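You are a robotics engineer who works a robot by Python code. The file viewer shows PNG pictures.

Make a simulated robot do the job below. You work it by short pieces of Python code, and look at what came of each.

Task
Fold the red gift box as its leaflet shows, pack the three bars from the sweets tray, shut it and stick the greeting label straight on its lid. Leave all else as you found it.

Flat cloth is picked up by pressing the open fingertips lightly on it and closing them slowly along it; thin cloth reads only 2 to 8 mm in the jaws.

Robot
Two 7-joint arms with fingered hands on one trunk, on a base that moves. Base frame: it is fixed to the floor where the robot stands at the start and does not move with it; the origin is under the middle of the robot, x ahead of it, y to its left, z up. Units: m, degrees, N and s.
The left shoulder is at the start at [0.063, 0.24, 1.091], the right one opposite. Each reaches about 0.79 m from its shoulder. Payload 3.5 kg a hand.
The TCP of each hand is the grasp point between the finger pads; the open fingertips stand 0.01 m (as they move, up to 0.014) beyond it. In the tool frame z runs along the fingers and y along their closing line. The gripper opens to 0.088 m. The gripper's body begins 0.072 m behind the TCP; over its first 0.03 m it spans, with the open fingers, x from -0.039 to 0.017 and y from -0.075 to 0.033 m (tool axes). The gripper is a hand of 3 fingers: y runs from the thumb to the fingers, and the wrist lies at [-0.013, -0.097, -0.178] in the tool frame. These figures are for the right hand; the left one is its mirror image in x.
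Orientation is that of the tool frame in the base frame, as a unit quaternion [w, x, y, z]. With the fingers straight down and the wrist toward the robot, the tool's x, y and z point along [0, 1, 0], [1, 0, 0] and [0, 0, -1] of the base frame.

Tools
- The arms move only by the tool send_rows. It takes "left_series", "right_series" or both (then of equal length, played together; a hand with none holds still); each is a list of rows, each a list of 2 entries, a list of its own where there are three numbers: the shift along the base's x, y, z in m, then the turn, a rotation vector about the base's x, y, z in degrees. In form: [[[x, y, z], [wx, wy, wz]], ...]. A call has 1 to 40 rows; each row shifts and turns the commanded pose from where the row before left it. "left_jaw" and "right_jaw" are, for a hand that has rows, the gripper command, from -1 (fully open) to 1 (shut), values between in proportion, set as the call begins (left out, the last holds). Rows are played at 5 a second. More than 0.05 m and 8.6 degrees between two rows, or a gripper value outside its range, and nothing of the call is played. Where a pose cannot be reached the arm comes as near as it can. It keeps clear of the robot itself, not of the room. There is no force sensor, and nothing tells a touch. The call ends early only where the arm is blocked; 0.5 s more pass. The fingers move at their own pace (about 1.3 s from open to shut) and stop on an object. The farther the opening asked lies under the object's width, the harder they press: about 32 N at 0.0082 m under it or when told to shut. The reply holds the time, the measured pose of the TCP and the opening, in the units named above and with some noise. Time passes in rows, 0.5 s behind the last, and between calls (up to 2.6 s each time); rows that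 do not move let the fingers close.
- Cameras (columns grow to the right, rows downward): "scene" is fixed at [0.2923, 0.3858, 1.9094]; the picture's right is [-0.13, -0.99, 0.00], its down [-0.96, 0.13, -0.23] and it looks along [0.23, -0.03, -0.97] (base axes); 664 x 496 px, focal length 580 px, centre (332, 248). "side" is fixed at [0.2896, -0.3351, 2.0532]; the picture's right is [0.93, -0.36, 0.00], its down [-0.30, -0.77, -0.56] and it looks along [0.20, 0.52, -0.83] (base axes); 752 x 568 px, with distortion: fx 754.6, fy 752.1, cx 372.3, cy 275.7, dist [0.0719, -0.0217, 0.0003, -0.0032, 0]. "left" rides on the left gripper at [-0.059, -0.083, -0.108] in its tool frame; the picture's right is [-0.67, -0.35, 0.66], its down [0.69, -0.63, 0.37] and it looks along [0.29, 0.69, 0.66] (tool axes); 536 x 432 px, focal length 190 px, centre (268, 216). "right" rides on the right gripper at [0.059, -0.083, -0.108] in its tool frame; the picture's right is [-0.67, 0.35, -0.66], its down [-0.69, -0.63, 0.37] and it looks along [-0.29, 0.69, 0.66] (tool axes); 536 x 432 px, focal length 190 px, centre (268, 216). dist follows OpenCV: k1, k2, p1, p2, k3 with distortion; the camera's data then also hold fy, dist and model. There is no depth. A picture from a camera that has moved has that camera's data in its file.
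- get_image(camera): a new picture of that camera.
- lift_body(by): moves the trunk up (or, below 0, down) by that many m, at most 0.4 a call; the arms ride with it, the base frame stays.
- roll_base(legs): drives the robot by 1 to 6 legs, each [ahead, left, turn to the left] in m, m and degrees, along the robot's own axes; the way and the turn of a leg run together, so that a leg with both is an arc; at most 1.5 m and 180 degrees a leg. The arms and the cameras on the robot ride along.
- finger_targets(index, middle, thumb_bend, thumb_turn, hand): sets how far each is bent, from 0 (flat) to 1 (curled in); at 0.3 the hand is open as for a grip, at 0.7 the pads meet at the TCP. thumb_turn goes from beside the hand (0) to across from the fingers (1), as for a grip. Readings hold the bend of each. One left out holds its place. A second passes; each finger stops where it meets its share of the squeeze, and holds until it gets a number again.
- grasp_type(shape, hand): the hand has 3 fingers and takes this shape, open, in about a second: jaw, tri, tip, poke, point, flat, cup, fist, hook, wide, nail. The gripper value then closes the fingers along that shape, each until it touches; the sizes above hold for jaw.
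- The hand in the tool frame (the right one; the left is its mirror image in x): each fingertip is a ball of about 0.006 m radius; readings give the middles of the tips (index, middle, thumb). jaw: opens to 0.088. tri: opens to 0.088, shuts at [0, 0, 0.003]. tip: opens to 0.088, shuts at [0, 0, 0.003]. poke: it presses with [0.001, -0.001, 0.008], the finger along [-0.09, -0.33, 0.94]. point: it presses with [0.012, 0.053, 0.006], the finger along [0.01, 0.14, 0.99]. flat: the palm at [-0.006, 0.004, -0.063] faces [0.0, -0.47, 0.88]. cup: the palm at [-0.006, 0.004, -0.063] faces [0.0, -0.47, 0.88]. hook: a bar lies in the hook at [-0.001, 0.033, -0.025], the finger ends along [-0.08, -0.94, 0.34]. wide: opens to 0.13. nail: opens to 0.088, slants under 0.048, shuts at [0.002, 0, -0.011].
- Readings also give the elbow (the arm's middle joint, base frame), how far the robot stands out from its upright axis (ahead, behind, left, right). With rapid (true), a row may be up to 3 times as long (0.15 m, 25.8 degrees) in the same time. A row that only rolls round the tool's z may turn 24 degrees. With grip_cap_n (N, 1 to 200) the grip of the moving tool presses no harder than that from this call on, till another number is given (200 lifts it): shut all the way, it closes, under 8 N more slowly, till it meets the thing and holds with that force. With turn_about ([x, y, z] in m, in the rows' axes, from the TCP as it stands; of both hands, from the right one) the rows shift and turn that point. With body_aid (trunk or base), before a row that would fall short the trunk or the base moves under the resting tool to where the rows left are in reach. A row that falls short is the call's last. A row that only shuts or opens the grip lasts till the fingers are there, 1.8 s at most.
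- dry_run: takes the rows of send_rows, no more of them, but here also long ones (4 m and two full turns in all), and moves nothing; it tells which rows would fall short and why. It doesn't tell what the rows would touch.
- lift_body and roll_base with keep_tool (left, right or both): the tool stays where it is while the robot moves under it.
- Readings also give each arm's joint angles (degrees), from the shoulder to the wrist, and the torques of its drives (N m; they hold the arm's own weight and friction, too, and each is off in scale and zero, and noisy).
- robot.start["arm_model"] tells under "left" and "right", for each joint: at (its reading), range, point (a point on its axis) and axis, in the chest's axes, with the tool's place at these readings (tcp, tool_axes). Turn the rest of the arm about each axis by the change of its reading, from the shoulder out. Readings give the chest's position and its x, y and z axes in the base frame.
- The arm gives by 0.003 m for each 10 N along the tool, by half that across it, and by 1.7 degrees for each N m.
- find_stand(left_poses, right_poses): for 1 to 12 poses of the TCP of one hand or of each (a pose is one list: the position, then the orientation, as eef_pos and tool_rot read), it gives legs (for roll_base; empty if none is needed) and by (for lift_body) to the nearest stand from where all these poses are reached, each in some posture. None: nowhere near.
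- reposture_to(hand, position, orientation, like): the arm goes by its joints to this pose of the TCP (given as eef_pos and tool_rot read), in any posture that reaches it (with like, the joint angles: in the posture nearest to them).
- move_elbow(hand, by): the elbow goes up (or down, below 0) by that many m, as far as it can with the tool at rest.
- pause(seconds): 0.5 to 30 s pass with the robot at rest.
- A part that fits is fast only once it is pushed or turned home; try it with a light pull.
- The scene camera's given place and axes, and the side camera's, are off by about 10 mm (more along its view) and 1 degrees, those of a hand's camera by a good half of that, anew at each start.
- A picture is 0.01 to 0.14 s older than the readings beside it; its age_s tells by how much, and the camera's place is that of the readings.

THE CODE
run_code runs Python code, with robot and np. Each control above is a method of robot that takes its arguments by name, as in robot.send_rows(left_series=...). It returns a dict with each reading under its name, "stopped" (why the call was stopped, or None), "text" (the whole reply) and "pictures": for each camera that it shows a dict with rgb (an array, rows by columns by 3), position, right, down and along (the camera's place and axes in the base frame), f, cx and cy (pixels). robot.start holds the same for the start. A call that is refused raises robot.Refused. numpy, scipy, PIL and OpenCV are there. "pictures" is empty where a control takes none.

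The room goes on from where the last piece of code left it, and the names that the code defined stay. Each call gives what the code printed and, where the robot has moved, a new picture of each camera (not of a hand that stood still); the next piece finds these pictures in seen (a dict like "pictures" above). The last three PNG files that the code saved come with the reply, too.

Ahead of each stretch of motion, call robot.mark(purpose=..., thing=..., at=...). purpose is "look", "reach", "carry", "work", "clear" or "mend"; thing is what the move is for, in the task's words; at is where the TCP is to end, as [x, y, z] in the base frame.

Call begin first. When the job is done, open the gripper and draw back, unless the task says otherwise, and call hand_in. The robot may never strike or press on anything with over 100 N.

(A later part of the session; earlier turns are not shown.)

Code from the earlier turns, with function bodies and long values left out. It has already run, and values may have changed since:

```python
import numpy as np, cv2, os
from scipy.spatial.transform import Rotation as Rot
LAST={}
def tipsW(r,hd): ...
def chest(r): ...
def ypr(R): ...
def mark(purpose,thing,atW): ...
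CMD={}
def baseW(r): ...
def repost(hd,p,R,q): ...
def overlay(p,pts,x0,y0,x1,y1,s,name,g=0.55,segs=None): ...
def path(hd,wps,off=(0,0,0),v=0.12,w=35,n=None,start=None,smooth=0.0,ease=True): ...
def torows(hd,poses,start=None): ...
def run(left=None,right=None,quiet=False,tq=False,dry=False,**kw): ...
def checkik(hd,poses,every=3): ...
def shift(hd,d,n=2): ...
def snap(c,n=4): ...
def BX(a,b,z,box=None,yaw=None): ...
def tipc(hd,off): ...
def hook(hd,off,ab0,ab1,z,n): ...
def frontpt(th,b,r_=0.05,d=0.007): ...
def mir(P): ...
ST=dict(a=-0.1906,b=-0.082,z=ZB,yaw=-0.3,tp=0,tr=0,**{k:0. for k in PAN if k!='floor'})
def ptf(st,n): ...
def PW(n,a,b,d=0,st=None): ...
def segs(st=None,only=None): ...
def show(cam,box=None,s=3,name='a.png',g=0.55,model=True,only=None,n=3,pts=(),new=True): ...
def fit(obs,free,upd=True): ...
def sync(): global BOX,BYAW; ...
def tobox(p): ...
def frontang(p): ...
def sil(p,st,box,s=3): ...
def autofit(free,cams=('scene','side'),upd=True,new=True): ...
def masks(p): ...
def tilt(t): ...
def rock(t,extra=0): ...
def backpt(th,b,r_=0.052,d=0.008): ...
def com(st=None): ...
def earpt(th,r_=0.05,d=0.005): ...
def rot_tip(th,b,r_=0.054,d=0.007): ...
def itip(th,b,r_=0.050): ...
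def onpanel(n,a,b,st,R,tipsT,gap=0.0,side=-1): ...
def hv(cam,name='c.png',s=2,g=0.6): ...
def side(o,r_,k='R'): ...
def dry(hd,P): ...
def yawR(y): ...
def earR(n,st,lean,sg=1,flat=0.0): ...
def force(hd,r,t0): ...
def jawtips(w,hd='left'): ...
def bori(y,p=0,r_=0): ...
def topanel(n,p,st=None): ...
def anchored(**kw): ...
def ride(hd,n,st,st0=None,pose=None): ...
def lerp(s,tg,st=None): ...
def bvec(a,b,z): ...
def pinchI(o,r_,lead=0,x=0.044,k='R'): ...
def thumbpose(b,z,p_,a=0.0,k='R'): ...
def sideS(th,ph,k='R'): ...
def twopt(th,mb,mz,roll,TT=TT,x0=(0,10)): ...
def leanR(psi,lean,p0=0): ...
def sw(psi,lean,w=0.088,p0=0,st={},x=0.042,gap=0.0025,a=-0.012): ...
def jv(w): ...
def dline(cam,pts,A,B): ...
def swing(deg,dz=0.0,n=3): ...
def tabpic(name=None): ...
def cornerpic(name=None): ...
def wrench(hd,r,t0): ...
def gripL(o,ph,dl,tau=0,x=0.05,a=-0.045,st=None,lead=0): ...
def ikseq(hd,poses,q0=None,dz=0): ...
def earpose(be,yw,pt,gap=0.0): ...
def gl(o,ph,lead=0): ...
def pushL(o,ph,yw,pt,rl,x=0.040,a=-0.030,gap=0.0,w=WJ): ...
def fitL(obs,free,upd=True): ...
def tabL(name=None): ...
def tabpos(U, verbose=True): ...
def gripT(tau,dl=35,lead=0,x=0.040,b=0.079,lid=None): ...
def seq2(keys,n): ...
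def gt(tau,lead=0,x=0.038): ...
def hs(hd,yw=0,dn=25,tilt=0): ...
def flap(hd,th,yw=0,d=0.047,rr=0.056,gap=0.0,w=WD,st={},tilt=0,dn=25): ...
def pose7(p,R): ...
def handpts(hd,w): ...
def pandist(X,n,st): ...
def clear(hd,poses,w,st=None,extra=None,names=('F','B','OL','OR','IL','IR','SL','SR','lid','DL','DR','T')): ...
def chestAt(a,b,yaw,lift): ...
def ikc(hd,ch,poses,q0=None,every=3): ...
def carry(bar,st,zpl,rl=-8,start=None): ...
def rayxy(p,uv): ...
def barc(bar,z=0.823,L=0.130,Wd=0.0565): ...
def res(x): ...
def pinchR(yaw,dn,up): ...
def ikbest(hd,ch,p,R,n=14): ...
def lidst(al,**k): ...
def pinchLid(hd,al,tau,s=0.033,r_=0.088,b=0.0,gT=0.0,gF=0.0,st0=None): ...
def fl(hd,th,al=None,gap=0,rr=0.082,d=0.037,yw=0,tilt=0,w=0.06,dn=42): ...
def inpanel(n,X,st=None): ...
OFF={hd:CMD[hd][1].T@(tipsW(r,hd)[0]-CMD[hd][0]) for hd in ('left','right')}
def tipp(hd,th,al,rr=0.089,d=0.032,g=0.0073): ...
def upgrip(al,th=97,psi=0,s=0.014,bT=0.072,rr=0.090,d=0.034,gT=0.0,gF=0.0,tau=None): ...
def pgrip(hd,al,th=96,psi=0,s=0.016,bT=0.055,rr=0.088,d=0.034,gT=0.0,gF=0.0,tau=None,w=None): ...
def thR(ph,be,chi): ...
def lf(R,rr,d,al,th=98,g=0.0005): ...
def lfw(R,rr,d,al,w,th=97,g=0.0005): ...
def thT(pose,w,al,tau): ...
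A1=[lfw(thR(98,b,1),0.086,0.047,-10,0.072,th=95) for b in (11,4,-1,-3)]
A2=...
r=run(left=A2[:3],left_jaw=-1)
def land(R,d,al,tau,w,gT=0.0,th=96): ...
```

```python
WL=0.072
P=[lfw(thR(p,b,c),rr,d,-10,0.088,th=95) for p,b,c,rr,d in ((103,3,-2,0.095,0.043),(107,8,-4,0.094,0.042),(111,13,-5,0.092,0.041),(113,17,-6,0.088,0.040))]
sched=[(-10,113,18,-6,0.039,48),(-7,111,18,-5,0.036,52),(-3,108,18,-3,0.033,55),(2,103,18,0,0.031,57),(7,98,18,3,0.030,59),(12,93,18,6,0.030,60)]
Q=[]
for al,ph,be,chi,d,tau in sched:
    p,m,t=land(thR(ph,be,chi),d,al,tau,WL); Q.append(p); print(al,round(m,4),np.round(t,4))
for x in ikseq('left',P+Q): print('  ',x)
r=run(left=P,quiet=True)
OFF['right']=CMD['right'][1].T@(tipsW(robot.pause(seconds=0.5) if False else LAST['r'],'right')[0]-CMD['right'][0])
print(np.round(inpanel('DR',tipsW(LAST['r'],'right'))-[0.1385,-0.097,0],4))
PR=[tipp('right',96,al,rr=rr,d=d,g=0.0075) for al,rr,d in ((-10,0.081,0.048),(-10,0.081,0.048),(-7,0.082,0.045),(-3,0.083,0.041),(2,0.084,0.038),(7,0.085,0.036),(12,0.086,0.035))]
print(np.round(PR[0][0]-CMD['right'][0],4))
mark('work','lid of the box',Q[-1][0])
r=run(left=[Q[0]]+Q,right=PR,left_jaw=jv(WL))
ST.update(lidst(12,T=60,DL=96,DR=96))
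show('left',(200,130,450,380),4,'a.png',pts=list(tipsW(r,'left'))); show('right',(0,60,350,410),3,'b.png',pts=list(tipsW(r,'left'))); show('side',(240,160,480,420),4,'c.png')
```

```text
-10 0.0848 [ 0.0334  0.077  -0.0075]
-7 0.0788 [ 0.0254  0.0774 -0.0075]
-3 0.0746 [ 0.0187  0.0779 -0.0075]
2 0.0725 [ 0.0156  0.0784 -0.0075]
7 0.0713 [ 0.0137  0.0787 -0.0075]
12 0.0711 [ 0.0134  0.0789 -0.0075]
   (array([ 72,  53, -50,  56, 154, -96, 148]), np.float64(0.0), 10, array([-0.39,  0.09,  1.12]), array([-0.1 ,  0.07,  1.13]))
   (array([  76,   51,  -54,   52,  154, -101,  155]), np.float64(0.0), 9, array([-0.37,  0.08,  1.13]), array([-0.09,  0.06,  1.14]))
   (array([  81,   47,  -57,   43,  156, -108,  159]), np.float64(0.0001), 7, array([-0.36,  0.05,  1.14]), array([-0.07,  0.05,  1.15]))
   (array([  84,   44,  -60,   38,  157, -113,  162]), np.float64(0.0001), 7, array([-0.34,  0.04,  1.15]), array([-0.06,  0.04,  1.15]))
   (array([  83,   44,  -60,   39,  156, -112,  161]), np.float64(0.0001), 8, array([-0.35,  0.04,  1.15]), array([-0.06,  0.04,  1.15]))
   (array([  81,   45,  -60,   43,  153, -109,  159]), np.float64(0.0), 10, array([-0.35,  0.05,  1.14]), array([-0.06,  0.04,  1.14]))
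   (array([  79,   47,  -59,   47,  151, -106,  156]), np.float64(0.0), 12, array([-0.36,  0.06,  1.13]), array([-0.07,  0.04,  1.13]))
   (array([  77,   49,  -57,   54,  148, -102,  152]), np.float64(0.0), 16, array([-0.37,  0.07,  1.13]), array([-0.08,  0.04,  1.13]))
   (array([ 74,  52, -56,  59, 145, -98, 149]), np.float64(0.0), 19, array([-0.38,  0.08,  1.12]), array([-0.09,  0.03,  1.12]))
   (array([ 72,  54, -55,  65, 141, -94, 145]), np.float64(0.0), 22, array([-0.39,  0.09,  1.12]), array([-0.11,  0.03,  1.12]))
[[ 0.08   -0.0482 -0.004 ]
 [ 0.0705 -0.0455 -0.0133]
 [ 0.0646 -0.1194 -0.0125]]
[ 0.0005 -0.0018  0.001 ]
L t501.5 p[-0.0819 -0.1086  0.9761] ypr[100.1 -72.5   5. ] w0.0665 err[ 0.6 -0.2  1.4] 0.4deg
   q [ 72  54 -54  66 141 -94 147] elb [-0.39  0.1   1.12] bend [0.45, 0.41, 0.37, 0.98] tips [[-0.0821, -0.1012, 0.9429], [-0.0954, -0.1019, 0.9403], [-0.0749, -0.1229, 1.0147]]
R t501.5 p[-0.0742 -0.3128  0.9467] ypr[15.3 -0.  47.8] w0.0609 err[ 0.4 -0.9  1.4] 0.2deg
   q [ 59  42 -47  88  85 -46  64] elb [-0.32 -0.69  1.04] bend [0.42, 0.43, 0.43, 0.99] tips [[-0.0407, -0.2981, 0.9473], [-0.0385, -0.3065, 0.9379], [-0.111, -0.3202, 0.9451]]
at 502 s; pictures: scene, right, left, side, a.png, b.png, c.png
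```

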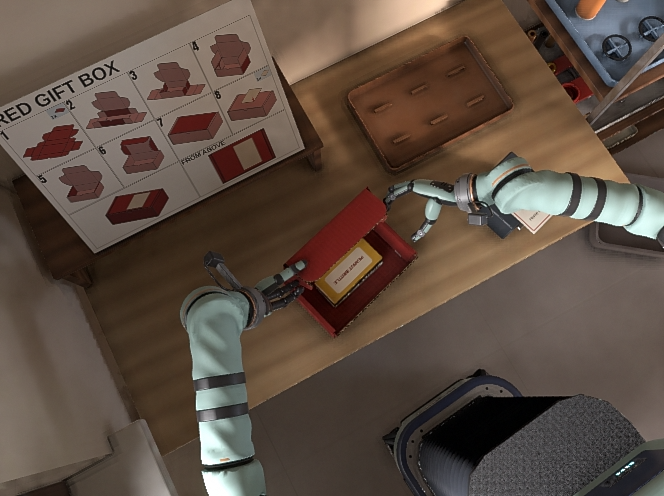

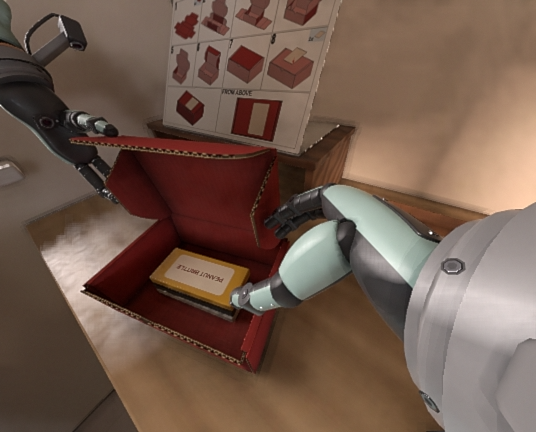

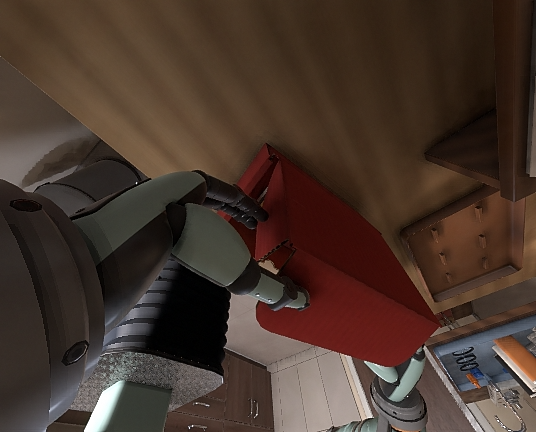

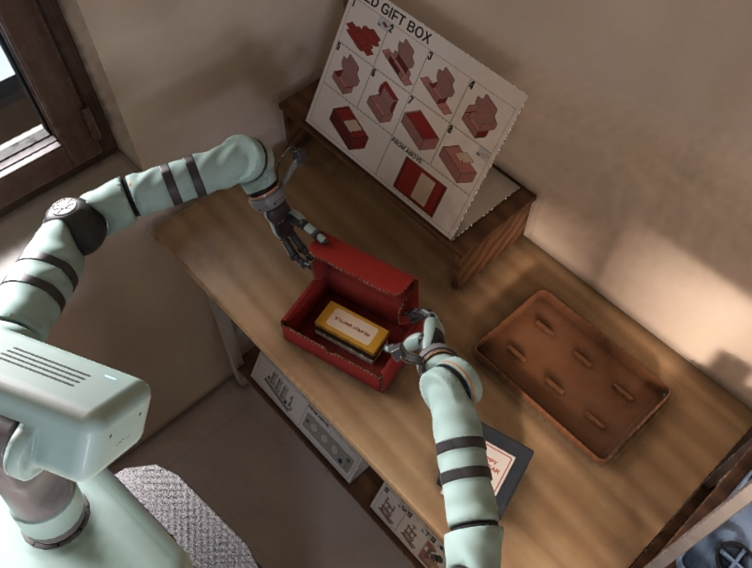

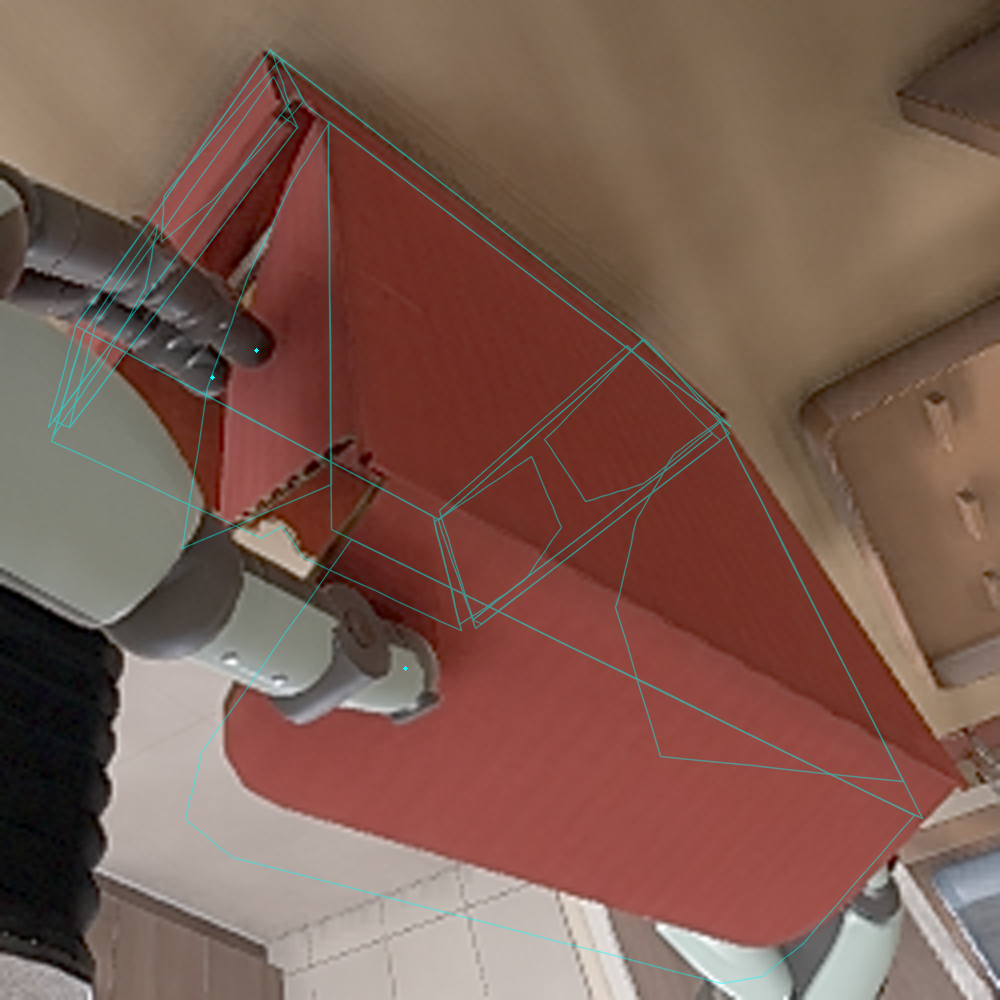

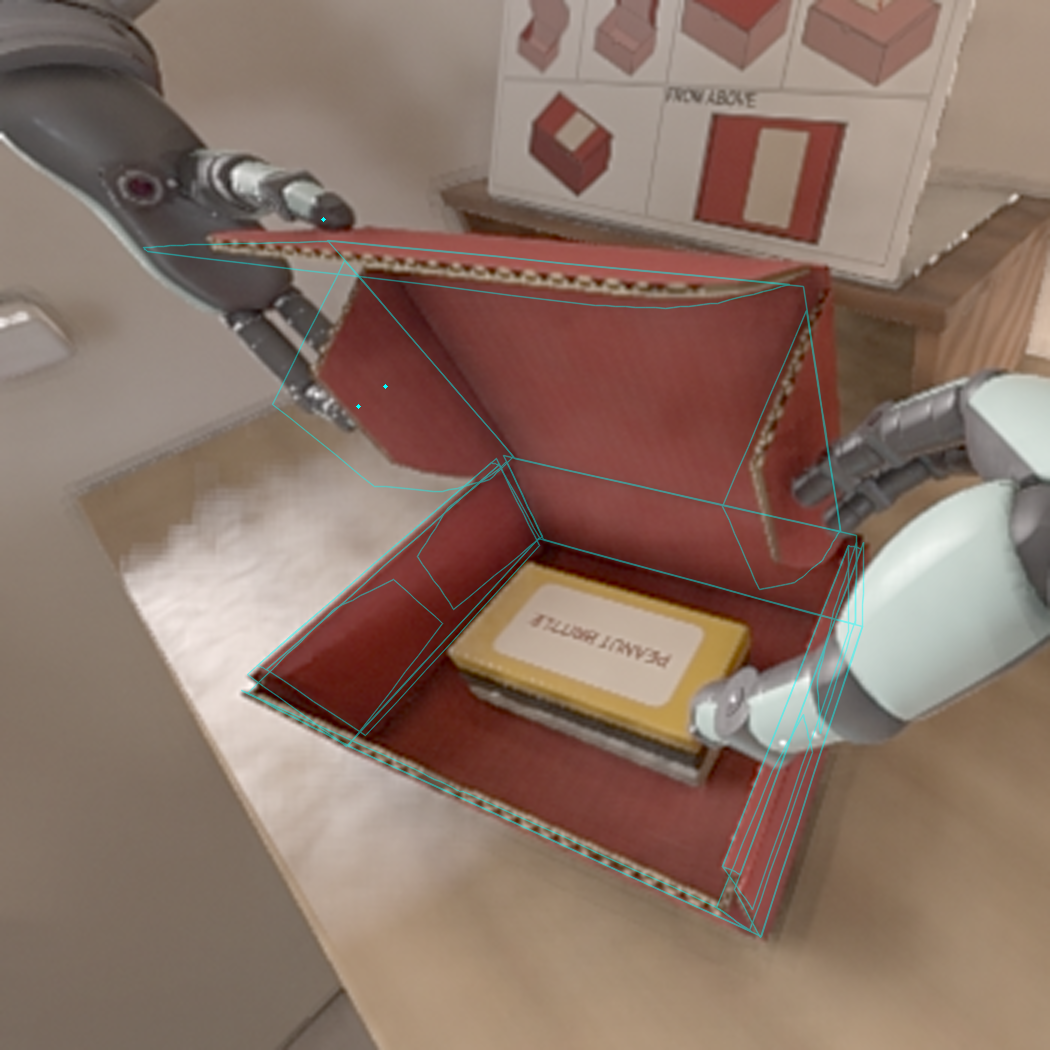

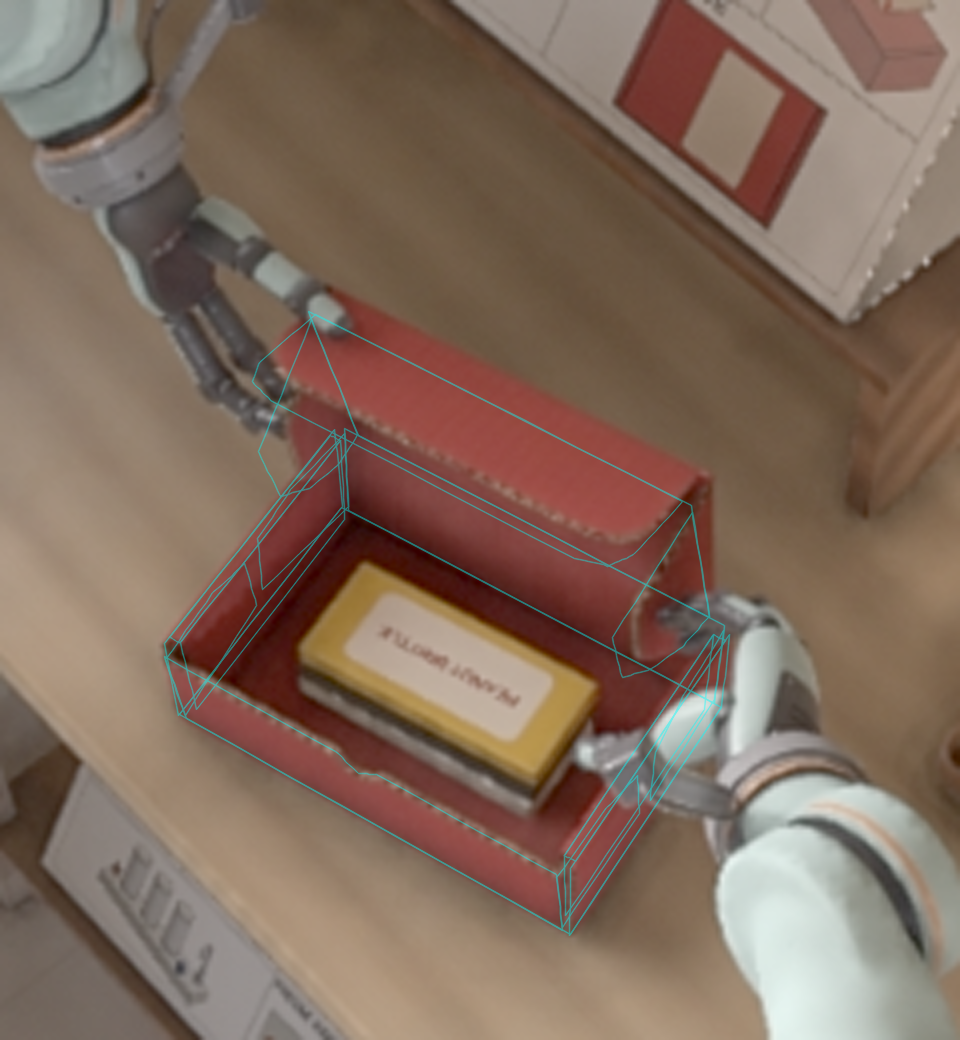

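```python
obs=[('left',(222,520),'DL',0.246,0.157),('left',(366,458),'lid',0.2735,0.097),('left',(966,783),'lid',0.2735,-0.097),('left',(270,52),'floor',0.0695,0.111),('left',(285,806),'T',0.335,0.075),('left',(750,947),'T',0.335,-0.075),
('right',(316,371),'DL',0.246,0.157),('right',(828,268),'lid',0.2735,-0.097),('right',(755,462),'DR',0.246,-0.157),('right',(243,693),'F',-0.137,0.105),('right',(722,913),'F',-0.137,-0.105),('right',(210,241),'T',0.333,0.083),('right',(690,292),'T',0.335,-0.075),('side',(712,476),'lid',0.2735,-0.097),('side',(165,655),'F',-0.137,0.105)]
fitL(obs,['a','b','yaw','lid','DL','DR','T'])
def rel():
    r=LAST['r']
    for hd,n in (('left','DL'),('right','DR')): print(hd,np.round(inpanel(n,tipsW(r,hd))-[0.1385,0.097 if hd=='left' else -0.097,0],4).tolist())
    print('thumb in T',np.round(inpanel('T',tipsW(r,'left')[2])-[0.2735,0,0],4))
rel()
show('left',(200,130,450,380),4,'a.png',new=False); show('scene',(230,150,430,360),5,'c.png')
```

```text
{'a': -0.0861, 'b': -0.2075, 'yaw': 15.943, 'lid': 8.8538, 'DL': 99.0587, 'DR': 92.5167, 'T': 71.7135} [  1.9   8.1   9.4   6.4   6.9   4.1   0.   -1.6  -0.5  -1.2   3.2  -1.2
  -6.1   0.1  -1.1  -3.6   0.2  -0.7   1.7  -1.5   1.4  -5.3  -2.5   1.8
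 -14.9   1.1   0.2   0.1   1.3   0.4]
left [[0.0759, 0.0302, -0.009], [0.0747, 0.0428, -0.014], [0.1471, 0.025, 0.0149]]
right [[0.0818, -0.0448, -0.0045], [0.0725, -0.0457, -0.0132], [0.0878, -0.1182, -0.0097]]
thumb in T [[ 0.025   0.0783 -0.0045]]
at 502 s; pictures: a.png, c.png
```

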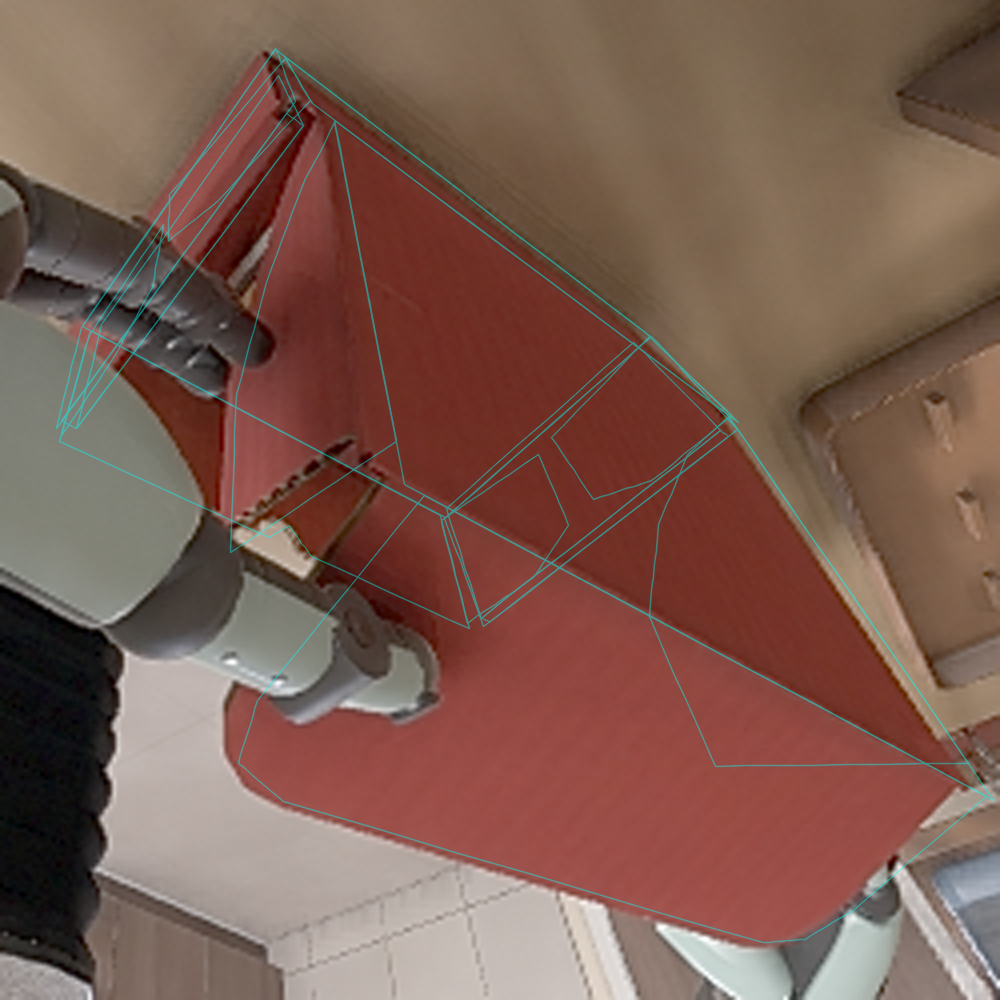

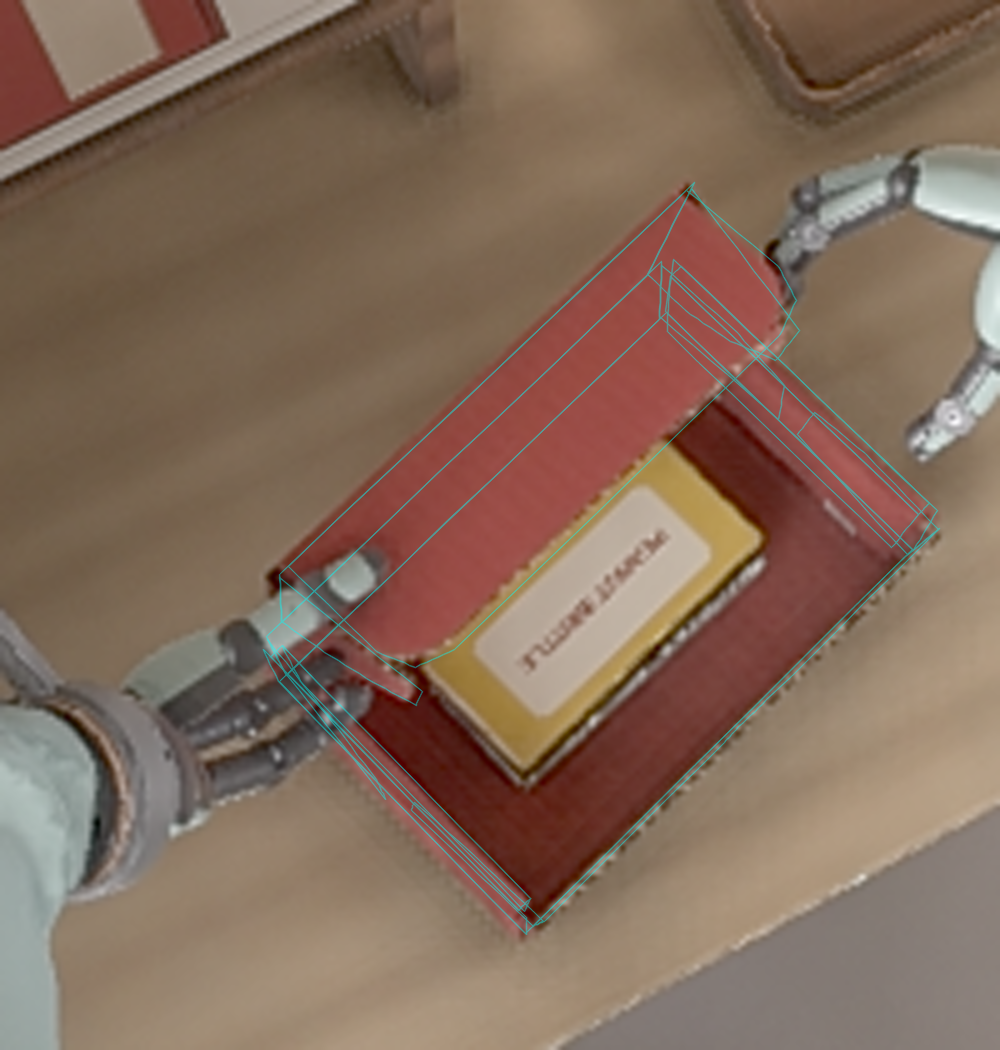

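```python
ST.update(a=-0.0880,b=-0.2068,yaw=15.6); sync()
HP=BX(0.0720,0,0.8700); HA=yawR(ST['yaw'])@[0,-1.,0]
def arc(pose,da,frac=1.0,off=np.zeros(3)):
    Ra=Rot.from_rotvec(HA*np.radians(da)).as_matrix(); Rb=Rot.from_rotvec(HA*np.radians(da*frac)).as_matrix()
    p,R=pose; x=HP+Ra@(p+R@off-HP); R2=Rb@R
    return x-R2@off,R2
L0=CMD['left']; R0=CMD['right']
das=[2,4.5,7.5,11,14.5,18]
PL=[arc(L0,d) for d in das]; PR=[arc(R0,d,0,OFF['right']) for d in das]
print(np.round(tobox(PL[-1][0])-tobox(L0[0]),4),np.round(tobox(PR[-1][0])-tobox(R0[0]),4))
for x in ikseq('left',PL+[arc(L0,d) for d in (24,30,36,42)])[1::2]: print('  ',x)
r=run(left=PL,right=PR)
ST.update(lidst(24,T=72,DL=98,DR=95))
show('left',(200,130,450,380),4,'a.png'); show('right',(0,60,350,410),3,'b.png'); show('side',(240,160,480,420),4,'c.png')
```

```text
[-0.0304  0.     -0.0176] [-0.0214  0.     -0.0201]
   (array([ 69,  56, -53,  73, 135, -88, 144]), np.float64(0.0), 27, array([-0.4 ,  0.11,  1.11]), array([-0.13,  0.02,  1.12]))
   (array([ 65,  60, -51,  82, 127, -80, 143]), np.float64(0.0), 28, array([-0.42,  0.12,  1.11]), array([-0.15,  0.02,  1.11]))
   (array([ 60,  63, -50,  91, 118, -71, 142]), np.float64(0.0), 29, array([-0.44,  0.14,  1.1 ]), array([-0.18,  0.01,  1.1 ]))
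   (array([ 53,  66, -48, 102,  99, -58, 143]), np.float64(0.0), 29, array([-0.47,  0.15,  1.09]), array([-0.22, -0.  ,  1.07]))
   (array([ 44,  66, -47, 109,  76, -47, 146]), np.float64(0.0), 25, array([-0.49,  0.16,  1.07]), array([-0.26, -0.01,  1.04]))
L t503.6 p[-0.1133 -0.119   0.9586] ypr[ 99.6 -70.6 -12.8] w0.0691 err[-1.5 -2.5  1.5] 0.3deg
   q [ 60  62 -48  92 117 -72 144] elb [-0.44  0.14  1.1 ] bend [0.42, 0.4, 0.36, 0.97] tips [[-0.1026, -0.1079, 0.9258], [-0.1148, -0.1098, 0.9197], [-0.1174, -0.137, 1.0004]]
R t503.6 p[-0.0943 -0.3189  0.9264] ypr[15.4  0.1 47.7] w0.0604 err[ 0.9 -1.3  1.3] 0.3deg
   q [ 55  43 -47  93  80 -44  66] elb [-0.34 -0.7   1.02] bend [0.43, 0.43, 0.43, 0.99] tips [[-0.0608, -0.3042, 0.927], [-0.0586, -0.3126, 0.9176], [-0.1311, -0.3264, 0.9247]]
at 504 s; pictures: scene, right, left, side, a.png, b.png, c.png
```

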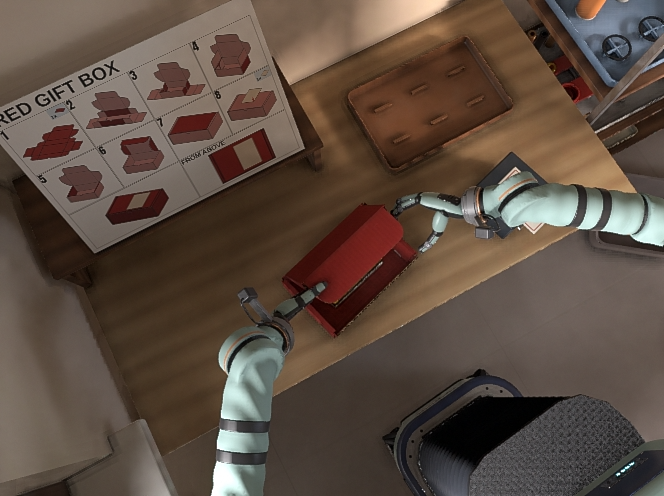

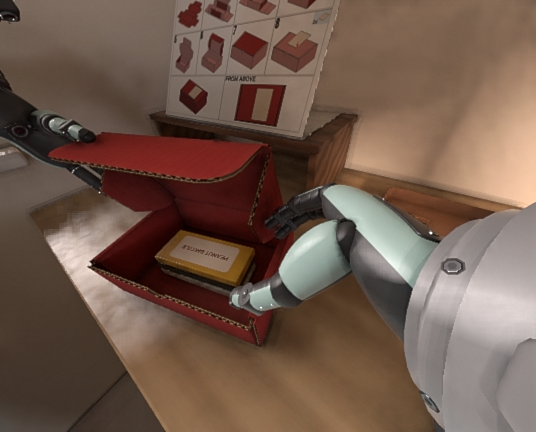

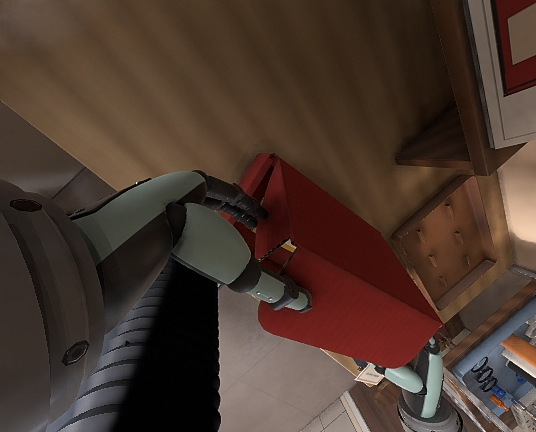

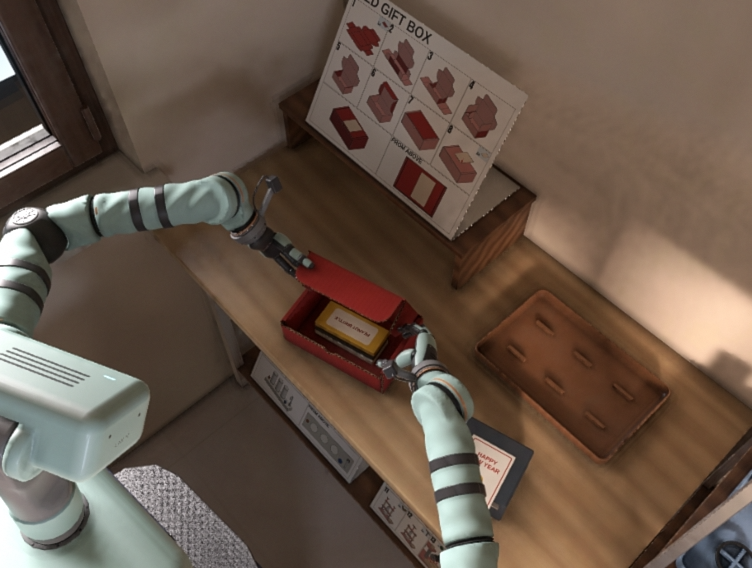

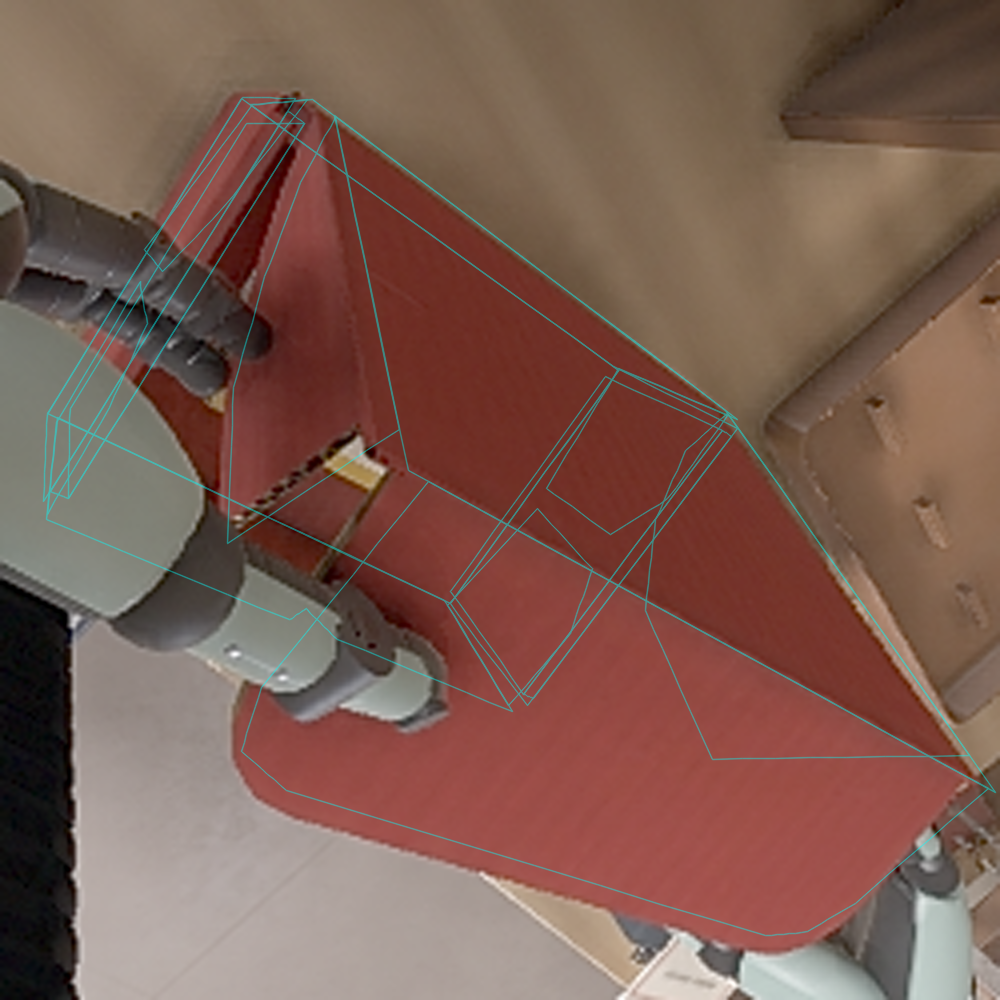

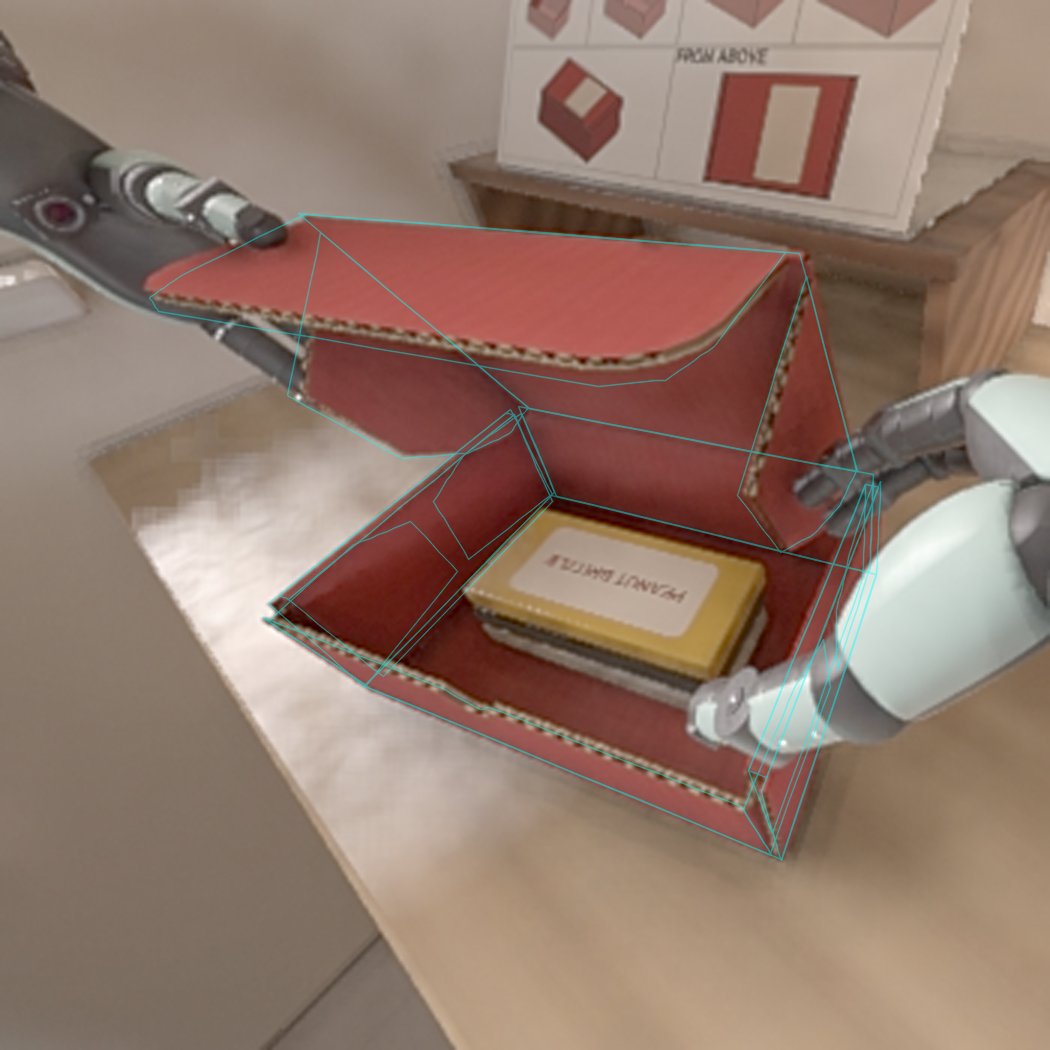

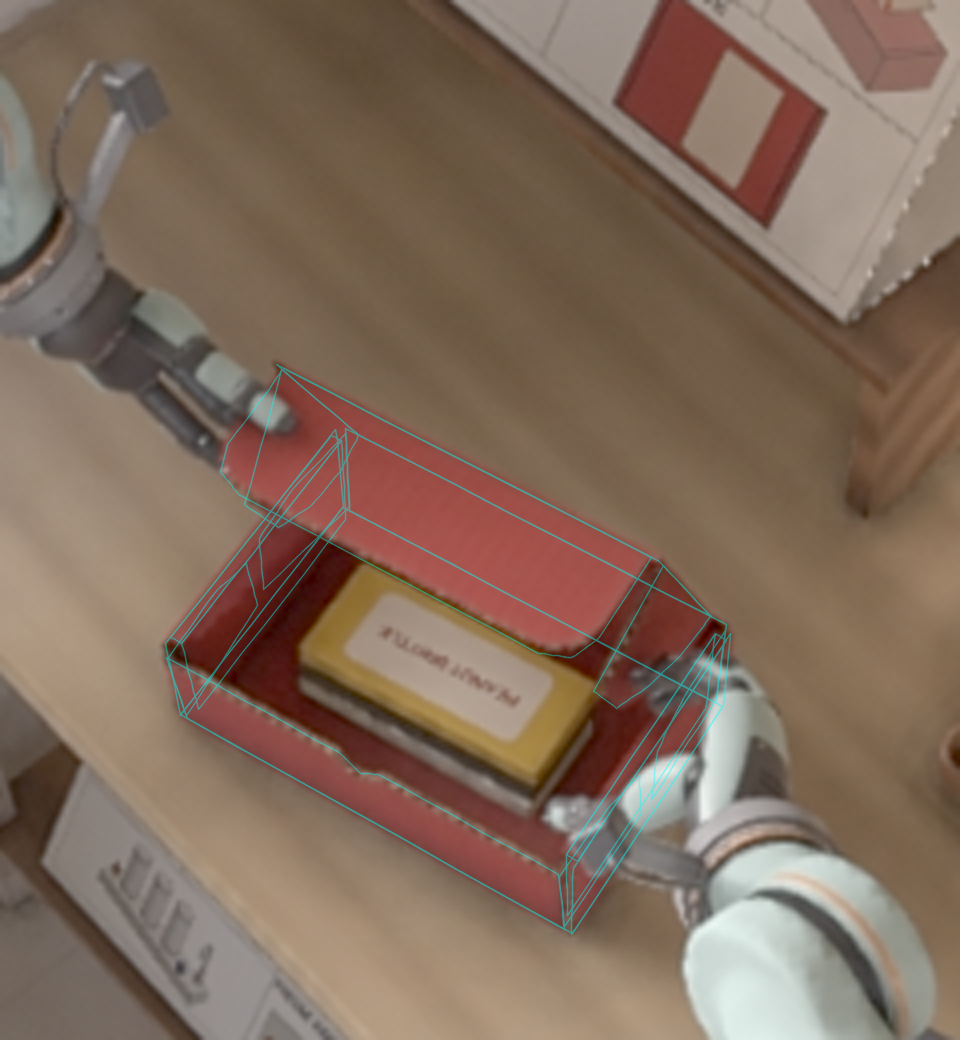

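```python
das=[20.5,24,28,32,36,39]
PL=[arc(L0,d) for d in das]; PR=[arc(R0,d,0,OFF['right']) for d in das]
sts=[dict(ST,**lidst(6+d,T=69)) for d in das]
clear('left',PL,0.069,sts); clear('right',PR,0.06,sts)
r=run(left=PL,right=PR)
ST.update(lidst(45,T=69))
show('left',(150,100,450,400),3.4,'a.png'); show('right',(0,60,350,410),3,'b.png'); show('side',(240,160,480,420),4,'c.png')
```

```text
left {'OL': '12@5/5', 'IL': '11@5/5', 'SL': '10@5/5', 'lid': '19@0/11', 'DL': '1@0/0', 'T': '-8@5/10'}
right {'F': '19@5/10', 'OR': '8@5/5', 'IR': '9@5/5', 'SR': '7@5/5', 'lid': '24@5/2', 'DR': '-3@0/0'}
L t505.4 p[-0.1395 -0.1257  0.9262] ypr[ 99.1 -68.3 -33.9] w0.0695 err[-2.1 -2.1  0.2] 0.4deg
   q [ 45  66 -45 109  81 -51 147] elb [-0.49  0.16  1.07] bend [0.42, 0.4, 0.36, 0.97] tips [[-0.1171, -0.1117, 0.8992], [-0.1276, -0.1128, 0.8902], [-0.1587, -0.148, 0.9619]]
R t505.4 p[-0.1097 -0.3236  0.8961] ypr[15.4  0.1 47.7] w0.0599 err[ 0.6 -1.7  1.4] 0.3deg
   q [ 51  43 -48  94  76 -42  65] elb [-0.35 -0.71  1.01] bend [0.43, 0.43, 0.43, 0.99] tips [[-0.0775, -0.3079, 0.8966], [-0.074, -0.3173, 0.8873], [-0.1465, -0.3311, 0.8944]]
at 505 s; pictures: scene, right, left, side, a.png, b.png, c.png
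```

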